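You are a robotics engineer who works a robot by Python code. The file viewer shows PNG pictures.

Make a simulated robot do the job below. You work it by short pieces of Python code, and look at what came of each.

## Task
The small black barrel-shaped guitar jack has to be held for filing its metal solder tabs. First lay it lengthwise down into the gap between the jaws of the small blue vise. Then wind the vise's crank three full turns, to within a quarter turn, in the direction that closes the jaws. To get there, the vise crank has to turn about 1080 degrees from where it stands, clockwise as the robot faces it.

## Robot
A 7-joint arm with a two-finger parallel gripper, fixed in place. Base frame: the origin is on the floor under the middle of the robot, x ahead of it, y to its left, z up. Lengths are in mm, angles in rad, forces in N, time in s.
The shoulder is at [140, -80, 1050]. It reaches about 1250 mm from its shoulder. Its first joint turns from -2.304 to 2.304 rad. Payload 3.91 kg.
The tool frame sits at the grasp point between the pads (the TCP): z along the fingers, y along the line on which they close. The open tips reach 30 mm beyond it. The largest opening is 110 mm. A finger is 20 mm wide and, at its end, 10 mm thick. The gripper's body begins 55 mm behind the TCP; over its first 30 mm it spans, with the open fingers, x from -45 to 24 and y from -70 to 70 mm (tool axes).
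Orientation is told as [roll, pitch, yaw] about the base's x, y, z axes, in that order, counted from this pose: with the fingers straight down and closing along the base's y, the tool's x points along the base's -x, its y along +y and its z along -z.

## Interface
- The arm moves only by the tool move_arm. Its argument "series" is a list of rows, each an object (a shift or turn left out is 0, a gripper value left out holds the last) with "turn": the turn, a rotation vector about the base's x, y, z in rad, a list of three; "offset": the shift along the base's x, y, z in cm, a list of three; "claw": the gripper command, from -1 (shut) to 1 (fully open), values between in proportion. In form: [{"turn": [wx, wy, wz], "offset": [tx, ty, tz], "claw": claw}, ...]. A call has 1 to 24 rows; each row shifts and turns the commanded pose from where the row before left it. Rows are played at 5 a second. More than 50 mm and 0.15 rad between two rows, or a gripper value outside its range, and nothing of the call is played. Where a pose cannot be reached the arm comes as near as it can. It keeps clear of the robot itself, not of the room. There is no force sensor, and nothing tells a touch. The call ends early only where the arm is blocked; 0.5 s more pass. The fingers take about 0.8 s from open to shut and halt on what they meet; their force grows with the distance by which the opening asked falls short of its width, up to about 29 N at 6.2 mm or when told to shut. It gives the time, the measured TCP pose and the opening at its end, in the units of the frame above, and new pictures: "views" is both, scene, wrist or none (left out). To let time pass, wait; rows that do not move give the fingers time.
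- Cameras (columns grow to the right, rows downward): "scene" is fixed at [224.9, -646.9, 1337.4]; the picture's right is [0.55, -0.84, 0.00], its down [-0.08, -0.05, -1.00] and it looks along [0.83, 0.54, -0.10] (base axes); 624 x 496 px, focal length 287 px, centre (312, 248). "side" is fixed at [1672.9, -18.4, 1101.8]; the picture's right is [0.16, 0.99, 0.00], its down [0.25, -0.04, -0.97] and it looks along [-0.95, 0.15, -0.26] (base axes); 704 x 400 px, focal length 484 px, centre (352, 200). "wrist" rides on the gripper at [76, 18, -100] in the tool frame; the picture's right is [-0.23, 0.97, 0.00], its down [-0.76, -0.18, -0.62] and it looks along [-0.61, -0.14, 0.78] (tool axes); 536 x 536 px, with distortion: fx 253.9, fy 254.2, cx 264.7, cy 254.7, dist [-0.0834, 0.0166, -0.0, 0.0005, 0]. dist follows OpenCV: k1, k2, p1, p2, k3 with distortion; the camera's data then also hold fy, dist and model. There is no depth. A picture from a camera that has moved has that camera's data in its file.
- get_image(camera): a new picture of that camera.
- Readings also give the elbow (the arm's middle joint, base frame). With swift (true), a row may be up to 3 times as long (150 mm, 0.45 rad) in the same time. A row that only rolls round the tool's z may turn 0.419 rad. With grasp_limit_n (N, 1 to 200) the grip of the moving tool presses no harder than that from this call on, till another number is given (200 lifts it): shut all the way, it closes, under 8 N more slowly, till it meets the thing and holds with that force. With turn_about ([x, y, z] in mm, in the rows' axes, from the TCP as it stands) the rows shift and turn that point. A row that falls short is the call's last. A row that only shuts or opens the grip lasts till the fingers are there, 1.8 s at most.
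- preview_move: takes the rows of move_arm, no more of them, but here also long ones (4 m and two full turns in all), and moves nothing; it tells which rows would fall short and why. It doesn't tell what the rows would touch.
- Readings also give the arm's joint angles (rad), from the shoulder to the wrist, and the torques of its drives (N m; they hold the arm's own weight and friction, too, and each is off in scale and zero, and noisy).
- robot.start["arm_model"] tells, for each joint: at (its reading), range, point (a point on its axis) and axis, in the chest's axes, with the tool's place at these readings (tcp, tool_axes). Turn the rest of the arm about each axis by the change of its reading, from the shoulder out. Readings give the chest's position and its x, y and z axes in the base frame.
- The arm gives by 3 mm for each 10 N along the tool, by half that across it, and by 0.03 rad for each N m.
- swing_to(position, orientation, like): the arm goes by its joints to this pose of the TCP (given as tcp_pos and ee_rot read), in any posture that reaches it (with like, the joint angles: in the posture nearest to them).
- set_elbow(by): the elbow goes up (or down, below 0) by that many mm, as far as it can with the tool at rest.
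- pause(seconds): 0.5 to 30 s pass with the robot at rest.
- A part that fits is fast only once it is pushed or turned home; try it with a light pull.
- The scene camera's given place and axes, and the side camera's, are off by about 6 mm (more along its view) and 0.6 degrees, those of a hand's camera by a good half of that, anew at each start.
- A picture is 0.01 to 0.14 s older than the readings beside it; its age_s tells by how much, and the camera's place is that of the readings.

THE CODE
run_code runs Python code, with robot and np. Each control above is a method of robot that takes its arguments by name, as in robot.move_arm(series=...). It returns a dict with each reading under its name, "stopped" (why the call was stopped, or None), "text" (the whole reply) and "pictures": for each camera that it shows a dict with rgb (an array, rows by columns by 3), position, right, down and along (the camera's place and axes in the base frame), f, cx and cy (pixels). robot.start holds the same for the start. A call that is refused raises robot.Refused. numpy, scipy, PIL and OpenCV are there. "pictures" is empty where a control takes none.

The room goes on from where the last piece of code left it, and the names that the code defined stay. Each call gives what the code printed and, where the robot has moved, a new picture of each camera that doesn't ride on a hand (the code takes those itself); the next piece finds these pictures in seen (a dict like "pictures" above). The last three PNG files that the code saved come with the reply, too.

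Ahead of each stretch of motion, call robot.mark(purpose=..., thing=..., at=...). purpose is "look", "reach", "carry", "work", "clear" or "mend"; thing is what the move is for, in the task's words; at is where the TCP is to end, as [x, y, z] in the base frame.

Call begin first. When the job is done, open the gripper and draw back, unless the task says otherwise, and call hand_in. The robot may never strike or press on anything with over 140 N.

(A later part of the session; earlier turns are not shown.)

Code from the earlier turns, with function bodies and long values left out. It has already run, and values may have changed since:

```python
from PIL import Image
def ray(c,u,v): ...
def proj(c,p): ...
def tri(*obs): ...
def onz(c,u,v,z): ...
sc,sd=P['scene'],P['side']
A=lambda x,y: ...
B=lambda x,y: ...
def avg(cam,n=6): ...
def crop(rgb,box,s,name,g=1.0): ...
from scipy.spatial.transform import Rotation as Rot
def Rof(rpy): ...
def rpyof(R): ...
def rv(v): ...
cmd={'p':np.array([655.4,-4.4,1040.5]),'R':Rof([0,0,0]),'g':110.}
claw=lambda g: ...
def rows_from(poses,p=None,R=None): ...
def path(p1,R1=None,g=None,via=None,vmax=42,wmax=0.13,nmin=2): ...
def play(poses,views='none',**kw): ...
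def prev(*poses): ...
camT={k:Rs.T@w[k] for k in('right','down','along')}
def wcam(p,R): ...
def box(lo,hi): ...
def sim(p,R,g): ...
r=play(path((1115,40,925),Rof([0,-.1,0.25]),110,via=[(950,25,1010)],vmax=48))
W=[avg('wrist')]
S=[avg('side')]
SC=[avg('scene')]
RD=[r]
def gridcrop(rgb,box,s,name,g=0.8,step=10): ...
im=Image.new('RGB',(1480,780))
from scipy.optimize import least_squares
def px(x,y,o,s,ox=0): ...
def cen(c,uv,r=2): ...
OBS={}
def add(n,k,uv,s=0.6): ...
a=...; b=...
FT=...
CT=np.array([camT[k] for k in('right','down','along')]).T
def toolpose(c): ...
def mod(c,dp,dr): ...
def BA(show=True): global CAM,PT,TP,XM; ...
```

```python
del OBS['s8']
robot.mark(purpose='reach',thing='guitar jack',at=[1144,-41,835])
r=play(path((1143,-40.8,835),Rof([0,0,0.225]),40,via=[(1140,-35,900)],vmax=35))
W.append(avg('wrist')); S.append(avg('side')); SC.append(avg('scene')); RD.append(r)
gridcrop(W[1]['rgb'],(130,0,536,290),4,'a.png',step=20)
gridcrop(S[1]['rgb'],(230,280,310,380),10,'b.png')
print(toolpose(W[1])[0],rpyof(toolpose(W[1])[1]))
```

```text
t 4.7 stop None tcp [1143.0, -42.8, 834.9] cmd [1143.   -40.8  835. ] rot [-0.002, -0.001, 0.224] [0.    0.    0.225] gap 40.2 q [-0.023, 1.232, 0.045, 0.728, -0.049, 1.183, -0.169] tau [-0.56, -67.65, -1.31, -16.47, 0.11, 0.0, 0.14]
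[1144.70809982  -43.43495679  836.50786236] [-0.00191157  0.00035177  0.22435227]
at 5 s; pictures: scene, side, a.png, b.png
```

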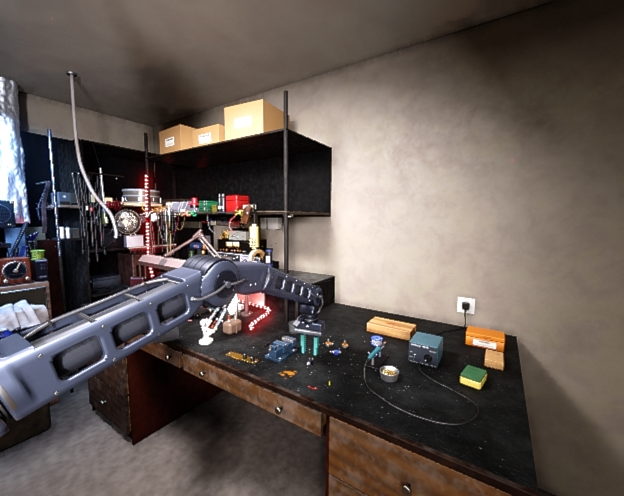

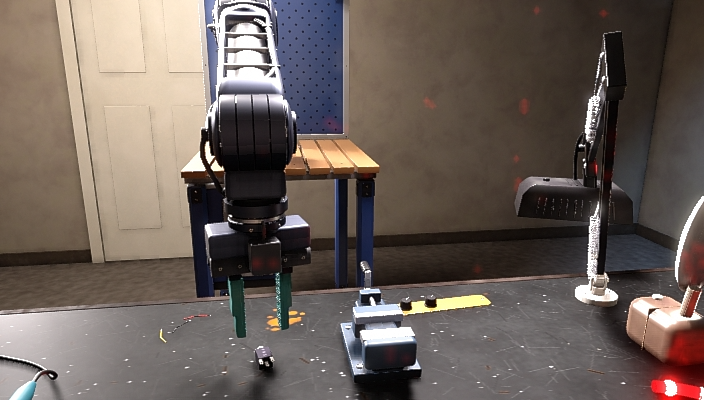

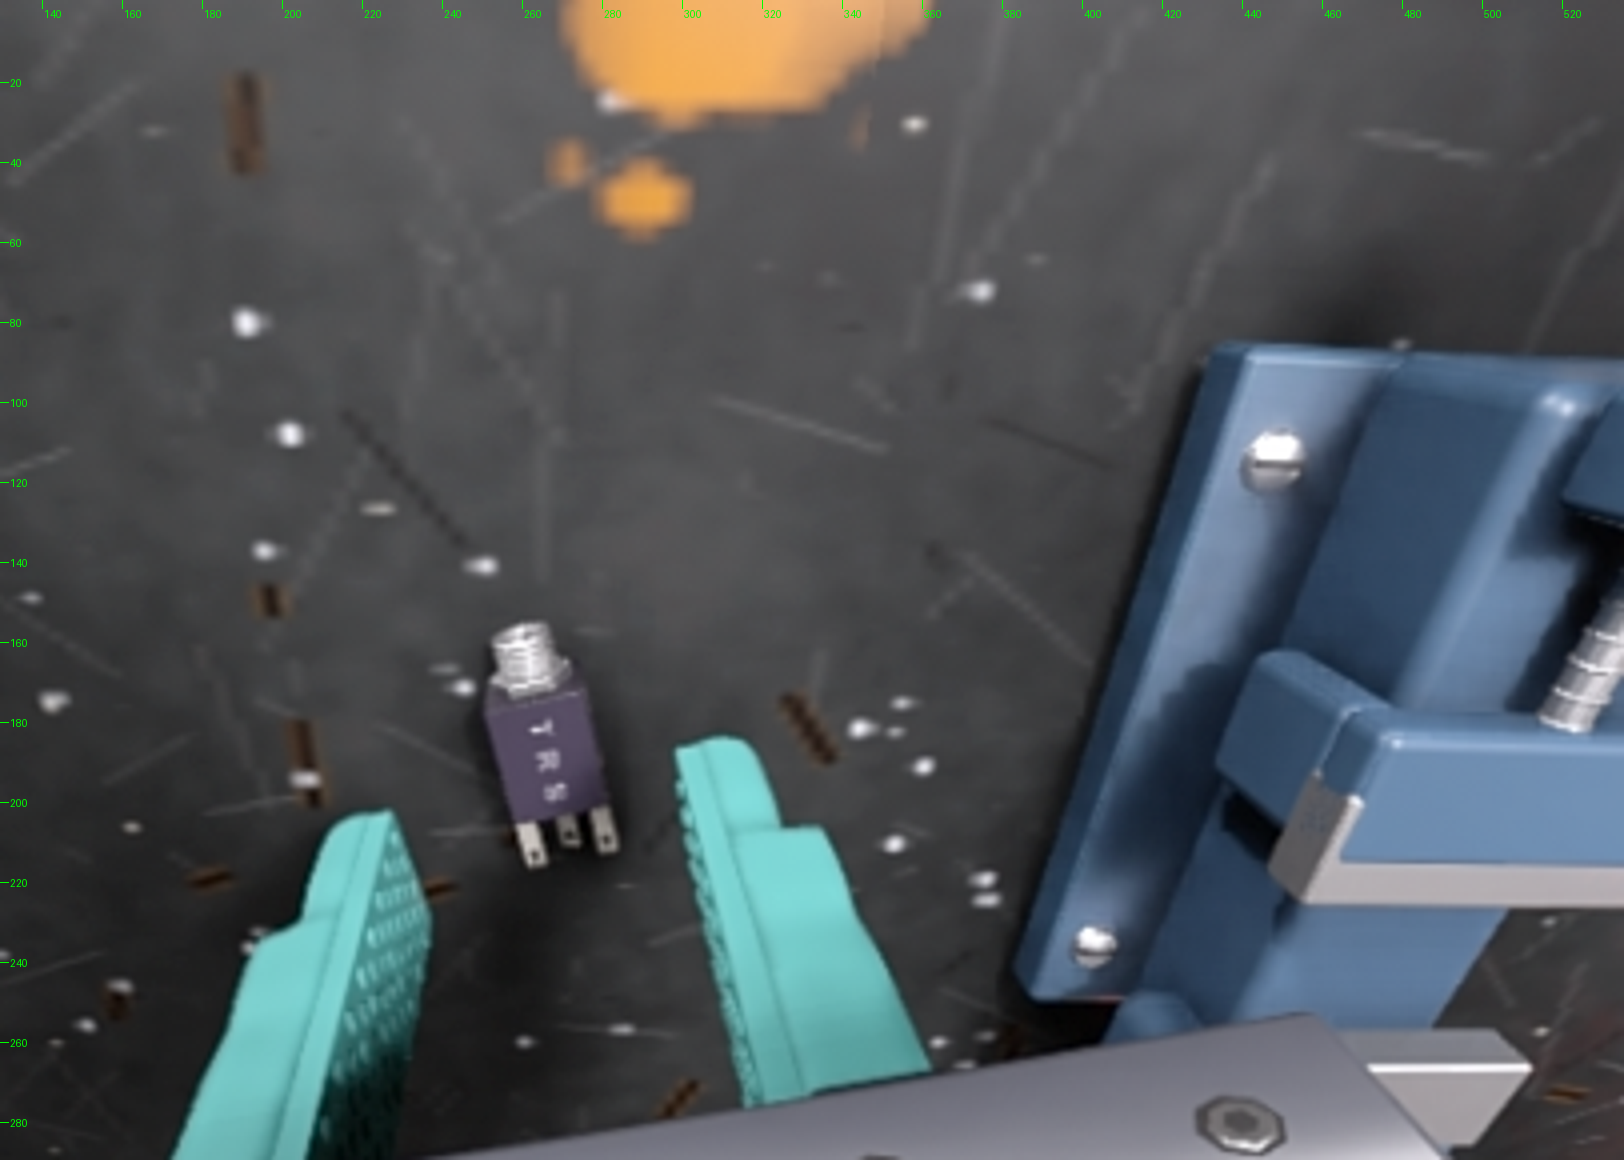

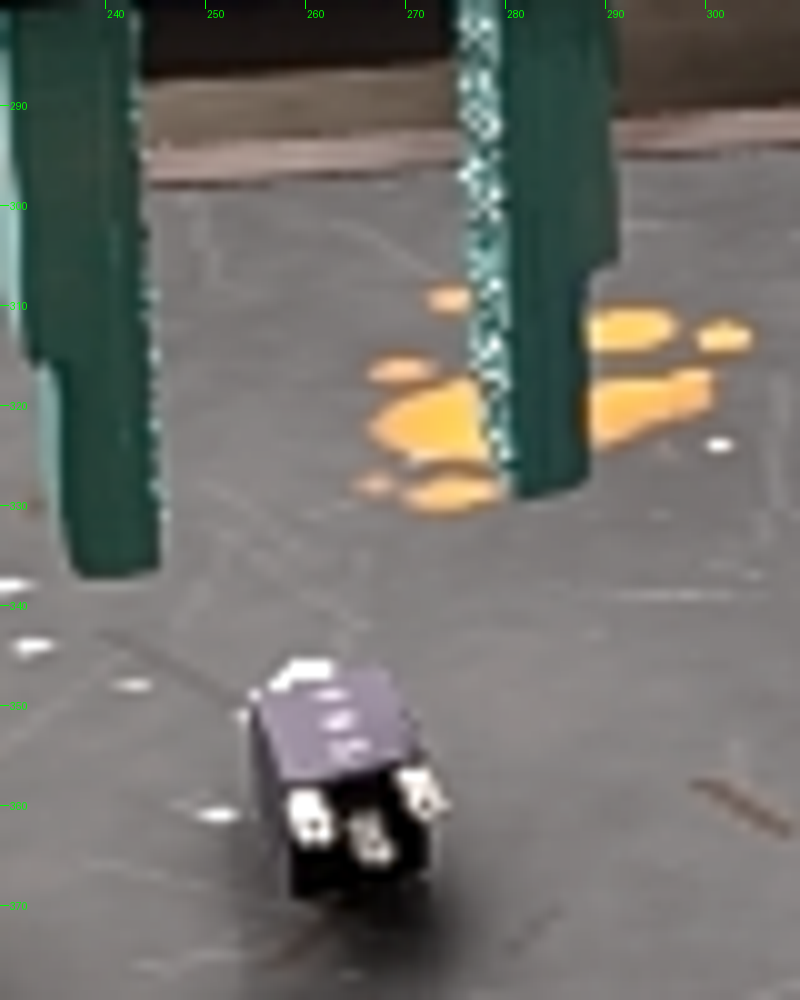

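```python
V=lambda x,y:px(x,y,(130,0),4)
for n,a in [('s0',(914,124)),('s1',(980,291)),('s2',(860,728)),('s3',(923,766)),('s4',(894,844))]: add(n,1,cen(W[1],V(*a),3),.3)
for n,a in [('j1',(487,712)),('j2',(584,692)),('j3',(607,805)),('j4',(513,823)),('scr_n',(1275,462)),('scr_f',(1094,946)),('base_n',(1248,355)),('base_f',(1033,997)),('mj_r',(1305,903)),('fj_l',(1530,1069))]: add(n,1,V(*a),.7)
for i,(a,b,c) in enumerate([((10,362),(247,322),None),((50,436),(290,433),(10,586)),((45,514),(264,551),(30,646)),((118,485),(378,509),(133,685)),((194,523),(483,566),None),((597,744),(985,879),None),((601,761),(987,900),None),((505,616),(903,703),None)]):
    n='s1%d'%i; add(n,0,cen(W[0],px(*a,(120,0),4)),.3); add(n,1,cen(W[1],V(*b),3),.3)
    if c: add(n,'side',cen(S[0],px(*c,(230,280),10)),.3)
FT+=[(1,'w',(10,20,30),V(676,749)),(1,'w',(10,-20,30),V(391,812)),(1,'w',(-10,-20,30),V(432,915)),
     (1,'s',(-10,-20,30),px(161,572,(230,280),10)),(1,'s',(-10,20,30),px(512,499,(230,280),10))]
BA()
for v,k,q,uv in FT:
    p,R=TP[v]; print(v,k,q,(proj(CAM[v] if k=='w' else CAM['side'],p+R@np.array(q))-uv).round(1))
print(TP[1][0])
def onx(c,u,v,x):
    o,d=ray(c,u,v);return (o+d*(x-o[0])/d[0]).round(1)
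xf=PT['fj_l'][0]; xm=PT['mj_r'][0]
print('plate low',onx(CAM[1],*V(1495,1030),xf),'bed at fixed jaw',onx(CAM[1],*V(1432,1028),xf),onx(CAM[0],*px(195,1088,(270,30),6),xf),onx(CAM[0],*px(410,1088,(270,30),6),xf))
print('bed at moving jaw',onx(CAM['side'],*px(280,597,(330,250),8),xm),onx(CAM['side'],*px(510,577,(330,250),8),xm),'plate low',onx(CAM['side'],*px(207,592,(330,250),8),xm))
```

```text
cost 87.1551173871308 side [-5.5048e+00  1.7710e-01  9.9860e-01  7.1000e-03 -3.1000e-03  2.6000e-03] mount [-5.8817e+00 -2.4224e+00 -2.0244e+00 -0.0000e+00 -2.7000e-03  1.8000e-03] table 761.8627368900787
view 0 [ 2.8130e-01 -1.2719e+00 -1.3520e-01 -1.4000e-03  3.0000e-04 -4.0000e-04]
view 1 [-2.1530e-01  1.2506e+00  1.2110e-01  1.4000e-03 -4.0000e-04  2.0000e-04]
mj_r [1149.    69.2  816.6] [(0.3, -0.3), (0.5, -0.8), (-0.4, 0.1)]
mj_l [1148.7  127.9  816.3] [(-0.4, -0.1), (0.6, -0.3)]
fj_r [1181.1   68.3  816.4] [(0.1, 0.0), (-0.1, 0.0)]
fj_l [1181.7  127.4  816.8] [(-0.0, 0.7), (-0.2, 0.2), (0.1, -0.2)]
fjb_r [1200.4   68.7  816.5] [(-0.1, -0.0), (0.1, -0.0)]
fjb_l [1200.6  127.8  816.8] [(0.0, 0.0), (-0.0, 0.0)]
scr_n [1097.1   67.5  774.7] [(-0.1, 0.6), (0.1, 0.0), (-0.0, -0.3)]
scr_f [1185.6   67.5  774.4] [(0.5, 0.4), (-0.3, -0.0), (-0.1, -0.2)]
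base_n [1083.6   58.8  773.1] [(0.3, 0.2), (-0.2, -0.1), (-0.1, -0.1)]
base_f [1199.7   59.3  773.2] [(0.8, -0.4), (-0.0, -0.2), (-0.3, 0.2)]
armtop [1071.2   97.6  841.4] [(0.0, 0.0), (-0.1, 0.0)]
blk_r [1095.4   84.8  820.6] [(-0.3, -0.1), (0.7, -0.2)]
blk_l [1095.2  111.1  819.7] [(0.1, 0.0), (-0.1, 0.0)]
htip [1041.4   96.3  843.4] [(0.2, 0.0), (-0.5, 0.2)]
j1 [1137.2  -51.9  776.2] [(0.5, 0.0), (-0.2, -0.1), (-0.2, -0.0)]
j2 [1133.7  -36.1  776.9] [(0.1, -0.1), (0.6, -0.1), (-0.5, 0.1)]
j3 [1153.8  -31.5  777.3] [(0.3, 0.0), (-0.2, -0.1), (-0.1, -0.0)]
j4 [1157.4  -47.9  777.2] [(-0.0, -0.1), (0.1, 0.0), (-0.0, 0.1)]
s0 [1058.3    8.5  761.7] [(-0.0, 0.1), (0.2, -0.3), (-0.1, -0.0)]
s1 [1077.6   22.   761.9] [(0.0, 0.1), (-0.0, 0.0), (0.0, -0.1)]
s2 [1146.1   15.9  761.8] [(-0.0, 0.0), (-0.0, -0.1), (0.0, 0.0)]
s3 [1153.5   29.3  761.8] [(-0.0, -0.0), (0.0, -0.1), (0.0, 0.0)]
s4 [1170.    27.1  761.7] [(-0.0, 0.1), (-0.0, -0.1), (0.1, 0.0)]
s5 [1149.1  171.3  762. ] [(0.1, -0.0), (-0.1, 0.3)]
s6 [1108.   181.5  761.9] [(-0.0, -0.0), (0.1, -0.0)]
s7 [1104.9  194.9  761.9] [(0.0, -0.0), (-0.0, 0.1)]
s10 [1081.7  -86.1  761.9] [(-0.0, 0.0), (0.0, -0.0)]
s11 [1097.   -81.7  762.1] [(-0.1, -0.0), (-0.1, 0.0), (2.7, 5.4)]
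s12 [1114.1  -87.9  763. ] [(-0.1, -0.1), (0.4, -0.1), (-5.9, 6.5)]
s13 [1108.4  -68.7  761.7] [(-0.0, 0.0), (0.0, 0.0), (-0.1, -0.2)]
s14 [1117.5  -52.2  761.9] [(-0.0, -0.0), (0.0, 0.0)]
s15 [1178.    47.4  761.9] [(-0.0, -0.0), (0.0, 0.0)]
s16 [1182.6   49.1  761.8] [(-0.1, -0.2), (0.0, 0.1)]
s17 [1141.1   22.6  761.9] [(-0.0, -0.0), (0.0, 0.0)]
0 w (10, 54.9, 30) [-1.   0.3]
0 w (-10, 54.9, 30) [-0.2  1.1]
0 w (10, -54.9, 30) [ 0.1 -0.5]
0 w (-10, -54.9, 30) [-0.3 -0.2]
0 s (-10, -54.9, 30) [ 0.5 -0.1]
0 s (-10, 54.9, 30) [-0.3 -0.2]
0 s (10, 54.9, 30) [-0.  -0.7]
1 w (10, 20, 30) [-1.3 -0.4]
1 w (10, -20, 30) [ 0.7 -1.1]
1 w (-10, -20, 30) [0.6 1.7]
1 s (-10, -20, 30) [ 0.8 -0.2]
1 s (-10, 20, 30) [-0.1  0.7]
[1144.49278004  -42.18433088  836.62895173]
plate low [1181.7  128.7  806.5] bed at fixed jaw [1181.7  116.6  805.8] [1181.7   79.6  805.6] [1181.7  116.7  805.1]
bed at moving jaw [1149.    80.2  806. ] [1149.   116.   806.6] plate low [1149.    69.   807.8]
at 5 s; pictures: none, as the robot has not moved
```

```python
for n in('s11','s12'): OBS[n]=[o for o in OBS[n] if o[0]!='side']
robot.mark(purpose='reach',thing='guitar jack',at=[1144,-41,800])
r=play(path((1144,-40.5,800.4),Rof([0,0,0.215]),30,vmax=14))
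W.append(avg('wrist')); S.append(avg('side')); RD.append(r)
gridcrop(W[2]['rgb'],(130,0,536,290),4,'a.png',step=20)
gridcrop(S[2]['rgb'],(235,320,295,380),15,'b.png')
print(toolpose(W[2])[0],rpyof(toolpose(W[2])[1]))
```

```text
t 6.0 stop None tcp [1142.9, -39.2, 800.3] cmd [1144.   -40.5  800.4] rot [-0.002, -0.002, 0.217] [0.    0.    0.215] gap 29.7 q [-0.026, 1.269, 0.044, 0.721, -0.047, 1.154, -0.159] tau [-0.36, -68.37, -0.47, -16.06, 0.16, 0.1, 0.04]
[1145.00614698  -40.84485249  801.65737838] [-0.00094724  0.00210445  0.21581867]
at 6 s; pictures: scene, side, a.png, b.png
```

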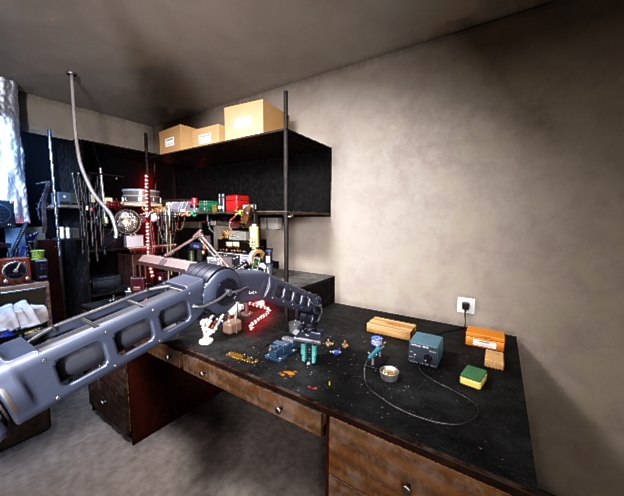

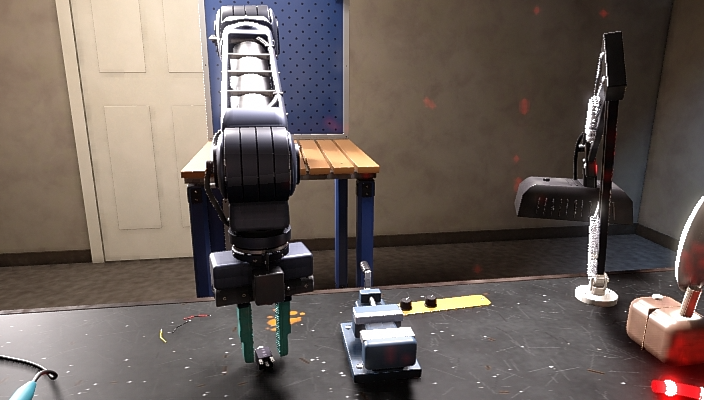

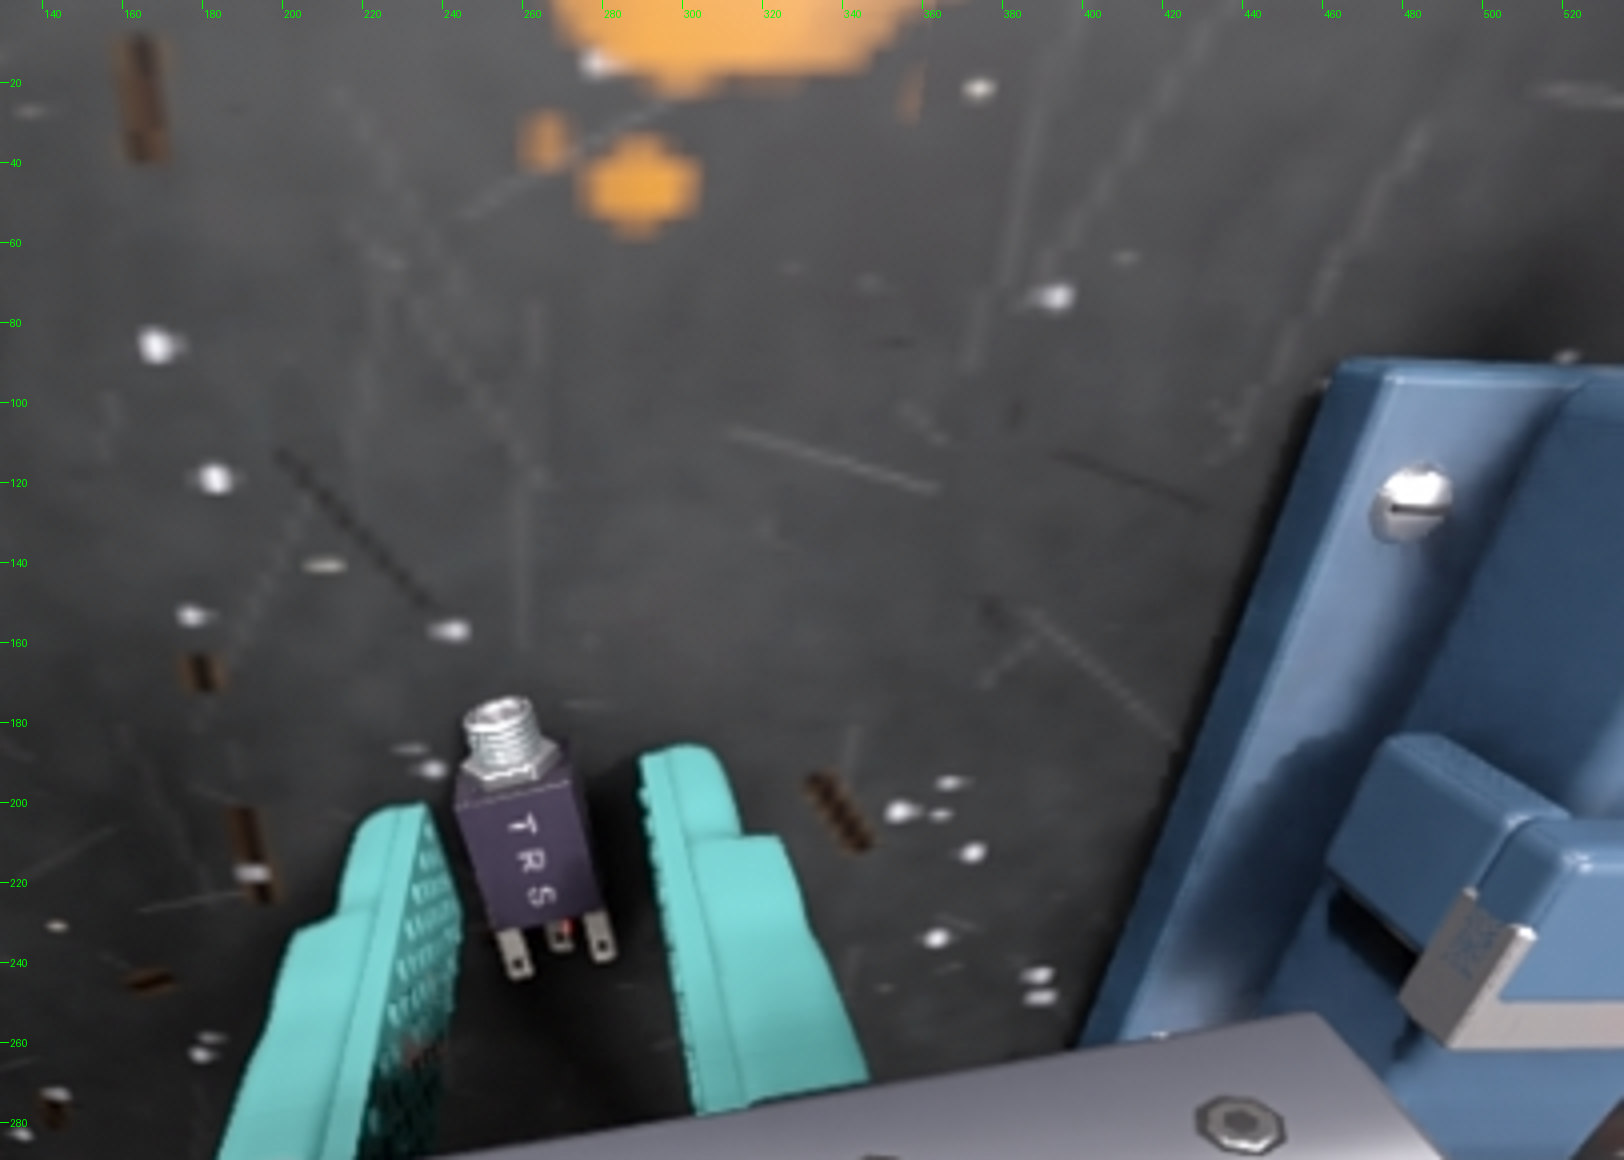

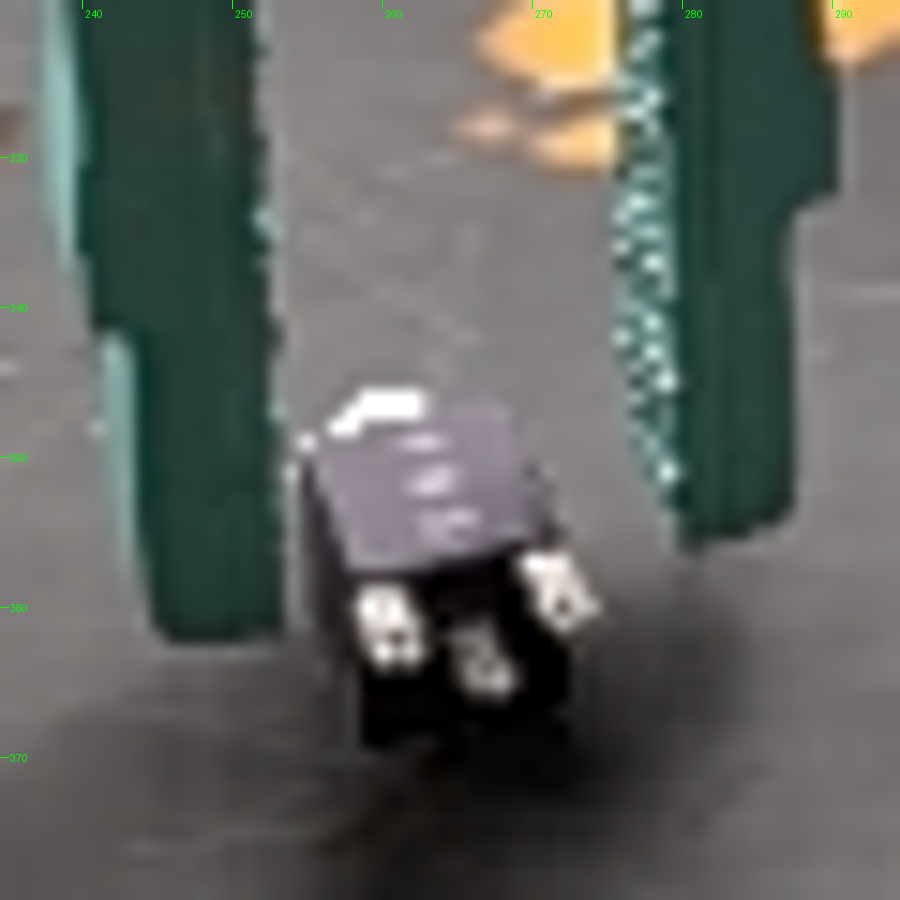

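```python
for n,a in [('s0',(979,89)),('s1',(1057,296)),('s2',(900,811)),('s3',(973,852)),('s4',(936,938)),('s10',(157,345)),('s11',(215,479)),('s12',(192,616)),('s13',(324,566)),('s14',(453,630)),('s15',(1039,974)),('s16',(1041,997)),('s17',(950,782))]: add(n,2,cen(W[2],V(*a),3),.35)
for n,a in [('j1',(456,807)),('j2',(575,782)),('j3',(603,908)),('j4',(489,930)),('base_n',(1393,378)),('mj_r',(1450,1048))]: add(n,2,V(*a),.7)
FT+=[(2,'w',(10,14.9,30),V(640,759)),(2,'w',(10,-14.9,30),V(426,804)),(2,'w',(-10,-14.9,30),V(463,912)),
     (2,'s',(-10,-14.9,30),px(283,637,(235,320),15)),(2,'s',(-10,14.9,30),px(682,552,(235,320),15))]
BA(False)
p,R=TP[2]; print(p,rpyof(R))
for n in('j1','j2','j3','j4'): print(n,PT[n].round(1),(R.T@(PT[n]-p)).round(1))
for n in('mj_r','mj_l','fj_r','fj_l','armtop','htip'): print(n,PT[n].round(1))
for v,k,q,uv in FT[-5:]:
    p,R=TP[v]; print(v,k,q,(proj(CAM[v] if k=='w' else CAM['side'],p+R@np.array(q))-uv).round(1))
AM=robot.start['arm_model']; CH=np.array([140.6,-0.2,1049.8])
def fk(q):
    p=np.array(AM['tcp'],float); R=np.array(AM['tool_axes']).T; pts=[np.array(x,float) for x in AM['point']]
    for i in range(6,-1,-1):
        a=np.array(AM['axis'][i]); M=rv(a/np.linalg.norm(a)*(q[i]-AM['at'][i])); o=np.array(AM['point'][i]); p=o+M@(p-o); R=M@R
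    return p+CH,R
for r_ in RD: print(fk(r_['joint angles'])[0].round(1),r_['tcp_pos'])
def ik(p,R,q0):
    q0=np.array(q0); lo,hi=np.array(AM['range']).T
    def f(q):
        a,B=fk(q); return np.r_[a-p,300*Rot.from_matrix(B@R.T).as_rotvec(),.3*(q-q0)]
    s=least_squares(f,np.clip(q0,lo+1e-3,hi-1e-3),bounds=(lo,hi)); return s.x.round(2),np.abs(s.fun[:6]).max().round(1)
for z in(845,880): print(ik(np.array([1170,98,z]),Rof([0,0,np.pi/2]),r['joint angles']))
```

```text
cost 22.535990310055418 side [-4.3987e+00  2.8230e-01  4.6190e-01  4.4000e-03 -1.9000e-03  2.7000e-03] mount [-5.8315e+00 -2.2121e+00 -2.1188e+00  1.6000e-03 -2.0000e-03  1.1000e-03] table 761.1597557067045
view 0 [ 3.5880e-01 -1.7885e+00 -4.1330e-01 -1.6000e-03  3.0000e-04 -7.0000e-04]
view 1 [-8.250e-02  4.382e-01 -4.660e-02  7.000e-04 -2.000e-04  2.000e-04]
view 2 [-1.964e-01  3.011e-01  4.804e-01  2.000e-04 -2.000e-04  3.000e-04]
[1144.80977933  -40.54376058  802.13778876] [-0.00077173  0.00190901  0.21612223]
j1 [1137.2  -52.9  776. ] [ 10.  -10.4  26.2]
j2 [1133.6  -36.8  776.6] [10.1  6.1 25.6]
j3 [1153.7  -32.3  776.9] [-10.6   6.2  25.3]
j4 [1157.4  -48.9  776.8] [-10.5 -10.9  25.3]
mj_r [1149.    68.6  816.1]
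mj_l [1148.7  127.4  815.6]
fj_r [1181.2   67.7  815.8]
fj_l [1181.8  126.9  816.1]
armtop [1071.1   97.1  840.9]
htip [1041.3   95.7  842.9]
2 w (10, 14.9, 30) [-1.5 -0.7]
2 w (10, -14.9, 30) [ 0.5 -0.9]
2 w (-10, -14.9, 30) [0.7 0.9]
2 s (-10, -14.9, 30) [ 0.9 -0.3]
2 s (-10, 14.9, 30) [-0.6  0.3]
[1116.6   40.5  925.3] [1116.7, 39.8, 924.9]
[1143.3  -42.3  834.9] [1143.0, -42.8, 834.9]
[1143.1  -39.4  801.1] [1142.9, -39.2, 800.3]
(array([-0.16,  1.49,  0.1 ,  0.17, -0.1 ,  1.48, -1.39]), np.float64(0.7))
(array([-0.16,  1.46,  0.11,  0.17, -0.11,  1.51, -1.39]), np.float64(1.0))
at 6 s; pictures: none, as the robot has not moved
```

```python
robot.mark(purpose='reach',thing='guitar jack',at=[1144.4,-42.2,799.8])
p=cmd['p']+cmd['R']@np.array([0,-1.7,0.6])
r=play([(p,cmd['R'],22),(p,cmd['R'],0)],grasp_limit_n=15)
wg=avg('wrist'); sg=avg('side')
gridcrop(wg['rgb'],(200,150,330,280),7,'a.png',step=20)
gridcrop(sg['rgb'],(235,320,295,380),15,'b.png')
```

```text
t 7.2 stop None tcp [1145.2, -40.8, 800.4] cmd [1144.4  -42.2  799.8] rot [-0.001, 0.0, 0.217] [0.    0.    0.215] gap 16.3 q [-0.024, 1.274, 0.044, 0.712, -0.047, 1.157, -0.161] tau [0.01, -67.73, -0.2, -16.37, 0.22, 0.04, 0.05]
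at 7 s; pictures: scene, side, a.png, b.png
```

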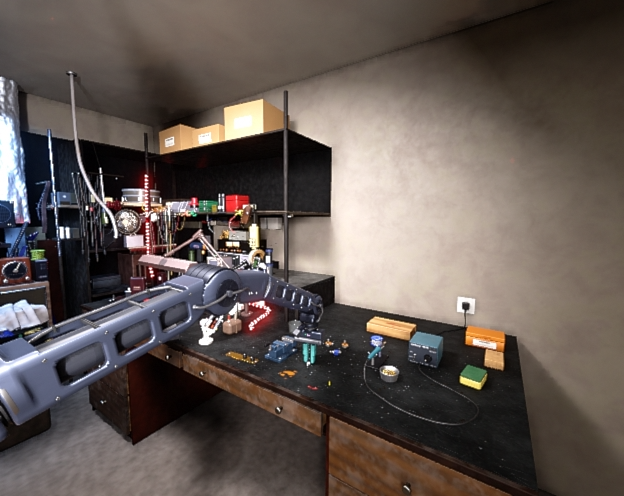

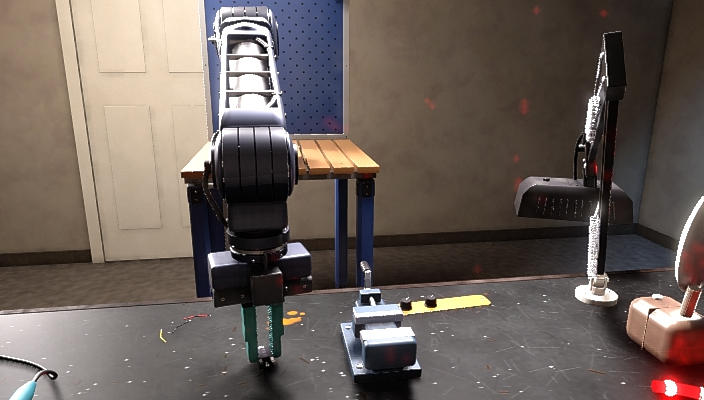

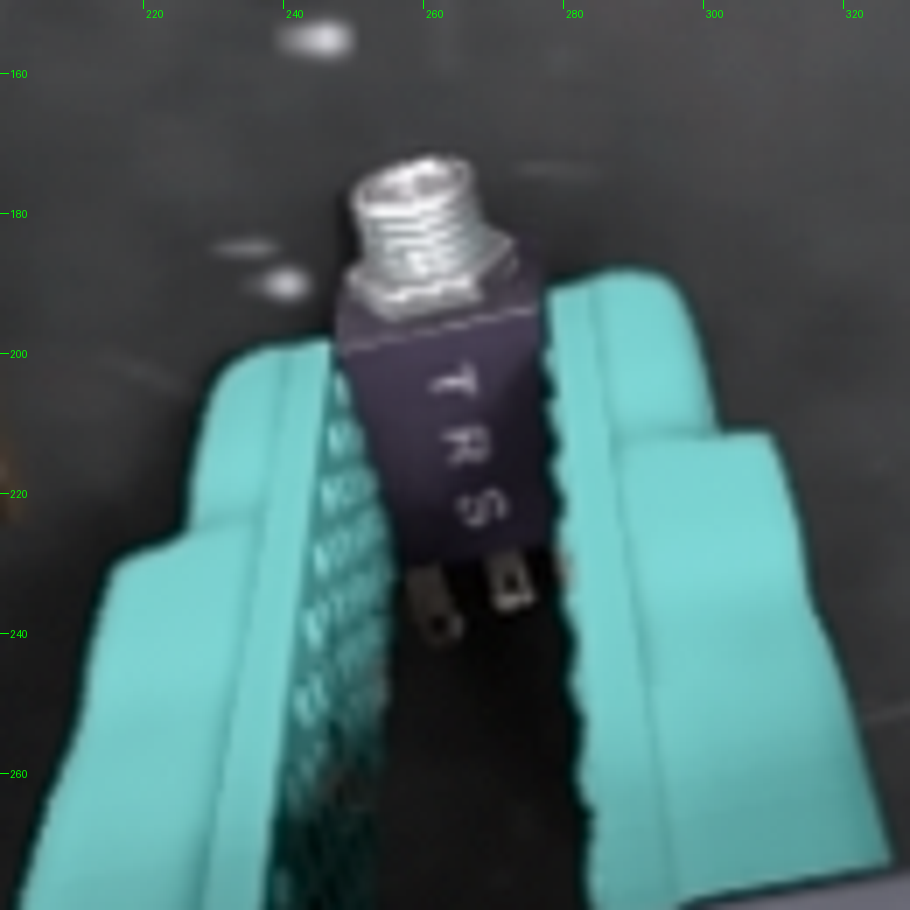

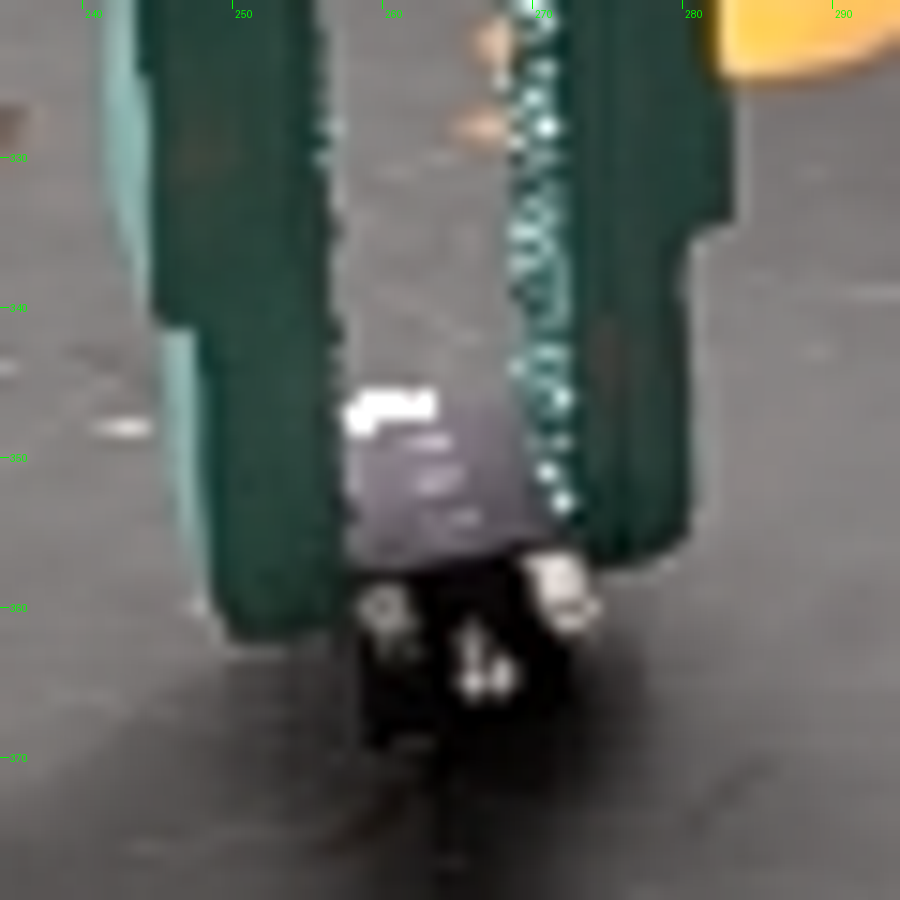

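```python
robot.mark(purpose='carry',thing='guitar jack',at=[1166,98,868])
ps=path((1166,98,868),Rof([0,0,np.pi/2]),None,via=[(1144,-42,895),(1155,30,900)],vmax=30,wmax=0.14)
# keep the first row a plain lift
n=len(ps); w_=np.pi/2-0.215
ps=[(p,Rof([0,0,0.215+w_*np.clip((i)/(n-2),0,1)]),g) for i,(p,R,g) in enumerate(ps)]
print(np.array([p for p,_,_ in ps]).round(0).tolist())
print(robot.preview_move(series=rows_from(ps))['text'])
r=play(ps)
W.append(avg('wrist')); S.append(avg('side')); RD.append(r)
gridcrop(W[3]['rgb'],(0,20,400,310),4,'a.png',step=20)
gridcrop(S[3]['rgb'],(335,255,425,355),10,'b.png')
print(toolpose(W[3])[0],rpyof(toolpose(W[3])[1]))
```

```text
[[1144.0, -42.0, 813.0], [1145.0, -40.0, 828.0], [1145.0, -35.0, 843.0], [1146.0, -28.0, 858.0], [1148.0, -18.0, 870.0], [1150.0, -5.0, 879.0], [1152.0, 10.0, 884.0], [1155.0, 27.0, 886.0], [1157.0, 44.0, 885.0], [1160.0, 61.0, 882.0], [1162.0, 76.0, 877.0], [1164.0, 88.0, 872.0], [1166.0, 98.0, 868.0]]
every row is in reach
t 10.3 stop None tcp [1167.4, 98.5, 867.8] cmd [1166.   98.  868.] rot [0.003, 0.002, 1.572] [0.    0.    1.571] gap 16.3 q [-0.143, 1.421, 0.234, 0.276, -0.234, 1.456, -1.367] tau [-0.82, -71.99, 0.61, -17.34, 0.08, 0.06, 0.18]
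[1167.3683231    99.11746893  868.87184841] [ 1.63743043e-03 -1.56324979e-05  1.57168976e+00]
at 10 s; pictures: scene, side, a.png, b.png
```

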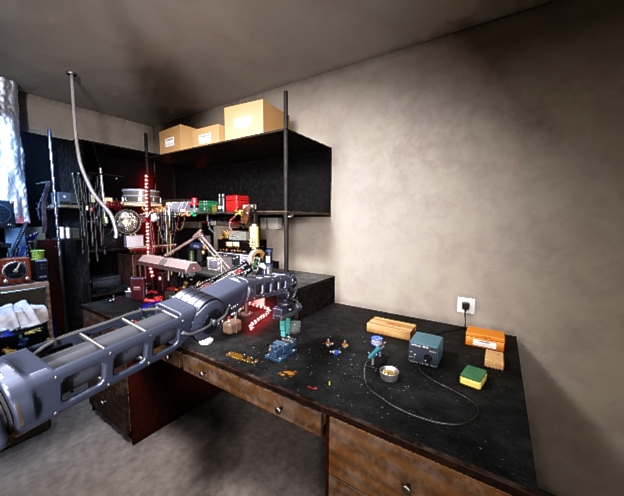

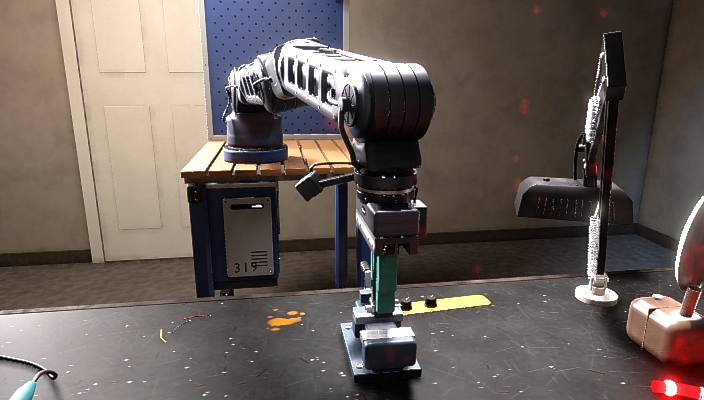

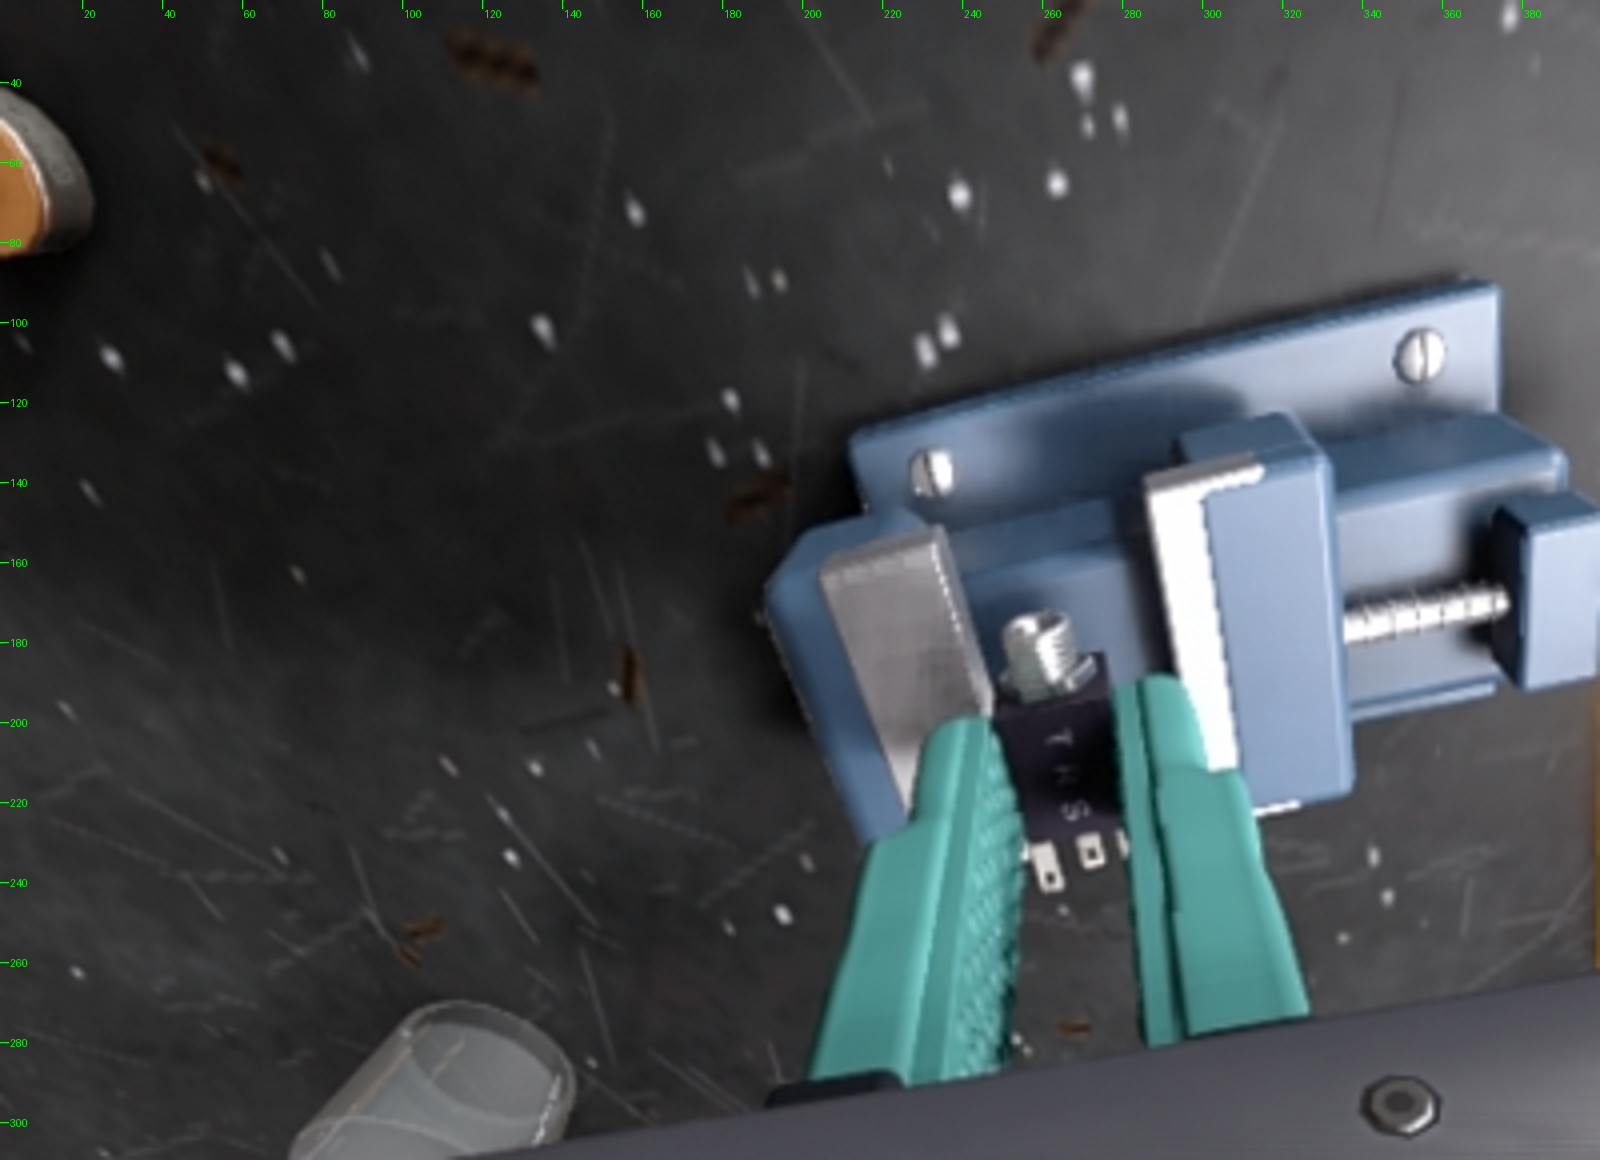

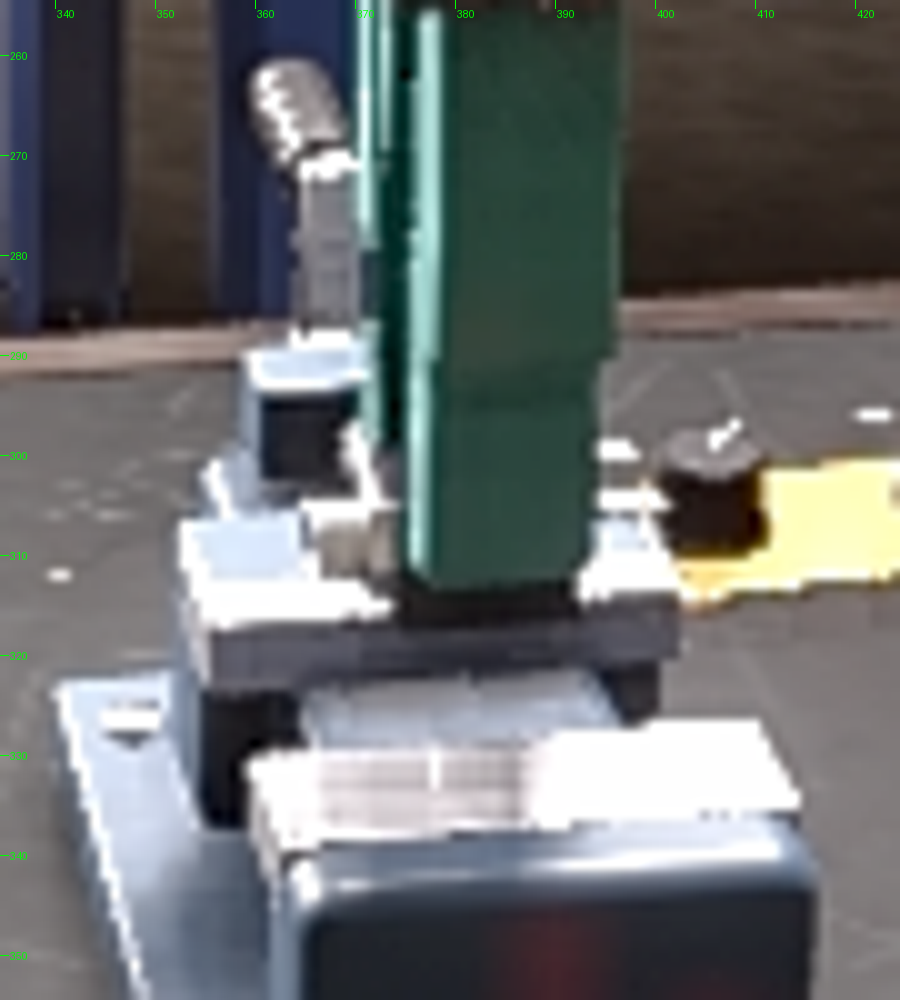

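```python
V3=lambda x,y:px(x,y,(0,20),4)
for n,a in [('s1',(1509,18)),('s2',(1082,77)),('s3',(1057,184)),('s4',(960,195)),('s15',(949,332)),('s16',(926,351)),('s17',(1120,119)),('s5',(1387,897)),]:
    print(n,(proj(mod(W[3],0,[0,0,0]),PT[n])).round(1),V3(*a))
    if n!='s5': add(n,3,cen(W[3],V3(*a),2),.35)
for n,a in [('scr_n',(1421,356)),('scr_f',(932,474)),('base_n',(1497,290)),('base_f',(853,443)),('mj_r',(1146,492)),('fj_r',(932,545)),('fjb_r',(822,574)),('blk_r',(1526,528)),('blk_l',(1526,688))]: add(n,3,V3(*a),.8)
BA(False)
p,R=TP[3]; print(p,rpyof(R))
for n in('mj_r','mj_l','fj_r','fj_l','armtop','htip','blk_r','blk_l','scr_n','scr_f','base_n','base_f'): print(n,PT[n].round(1),[tuple((proj(CAM[k],PT[n])-uv).round(1).tolist()) for k,uv,_ in OBS[n]])
gridcrop(W[3]['rgb'],(330,110,536,240),7,'a.png',step=10)
gridcrop(W[0]['rgb'],(310,30,390,165),9,'b.png',g=.7)
gridcrop(S[0]['rgb'],(350,255,390,310),20,'c.png',g=1)
```

```text
s1 [373.   30.7] (376.75, 24.0)
s2 [266.6  46.2] (270.0, 38.75)
s3 [260.4  72.2] (263.75, 65.5)
s4 [236.2  75.1] (239.5, 68.25)
s15 [233.5 109.3] (236.75, 102.5)
s16 [228.2 113.5] (231.0, 107.25)
s17 [276.1  56.1] (279.5, 49.25)
s5 [298.3 237.6] (346.25, 243.75)
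cost 30.666483301260108 side [-3.0874e+00  1.3446e+00  1.4272e+00  4.9000e-03 -2.0000e-03  3.5000e-03] mount [-5.7691e+00 -2.3083e+00 -2.6701e+00  8.0000e-04  2.0000e-04 -3.0000e-04] table 760.9755401136628
view 0 [ 2.421e-01 -8.903e-01 -8.710e-02 -1.400e-03  0.000e+00 -8.000e-04]
view 1 [-1.4350e-01  1.0965e+00 -4.9400e-02  1.0000e-03 -0.0000e+00  2.0000e-04]
view 2 [-3.411e-01  9.772e-01  3.618e-01  5.000e-04 -1.000e-04  2.000e-04]
view 3 [ 2.7470e-01 -1.4062e+00 -2.1400e-01 -7.0000e-04 -3.0000e-04  5.0000e-04]
[1167.64306504   97.7113019   868.65788315] [1.37993411e-03 7.02241347e-04 1.57223718e+00]
mj_r [1148.6   69.4  816.3] [(0.1, -0.3), (0.3, -0.9), (-0.5, 0.1), (-0.2, 0.1), (0.6, 0.7)]
mj_l [1148.3  128.6  815.7] [(-0.4, -0.1), (0.6, -0.3)]
fj_r [1181.5   69.1  816. ] [(0.4, 0.6), (0.2, 0.1), (0.2, -0.5)]
fj_l [1181.5  128.2  816.1] [(-0.0, 0.7), (-0.2, 0.3), (0.1, -0.2)]
armtop [1070.6   98.2  841.1] [(0.1, 0.0), (-0.1, 0.0)]
htip [1040.7   96.8  843.1] [(0.2, 0.0), (-0.6, 0.2)]
blk_r [1094.9   84.9  820. ] [(-0.9, -0.1), (0.4, 0.0), (0.1, 0.4)]
blk_l [1094.1  111.3  819.6] [(-0.1, -0.5), (-0.5, -0.4), (-0.4, 0.4)]
scr_n [1096.5   67.7  774. ] [(-0.1, 0.6), (0.1, 0.1), (-0.1, -0.2), (0.3, 0.2)]
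scr_f [1185.6   68.1  773.5] [(0.5, 0.6), (-0.1, 0.2), (-0.1, 0.0), (0.3, -0.2)]
base_n [1083.1   59.4  772.5] [(0.7, 0.4), (0.1, -0.1), (0.6, 0.3), (-0.3, -0.4), (-0.2, -0.8)]
base_f [1199.1   59.6  772.5] [(0.7, -0.6), (-0.1, -0.4), (-0.2, -0.1), (-0.7, 0.1)]
at 10 s; pictures: a.png, b.png, c.png
```

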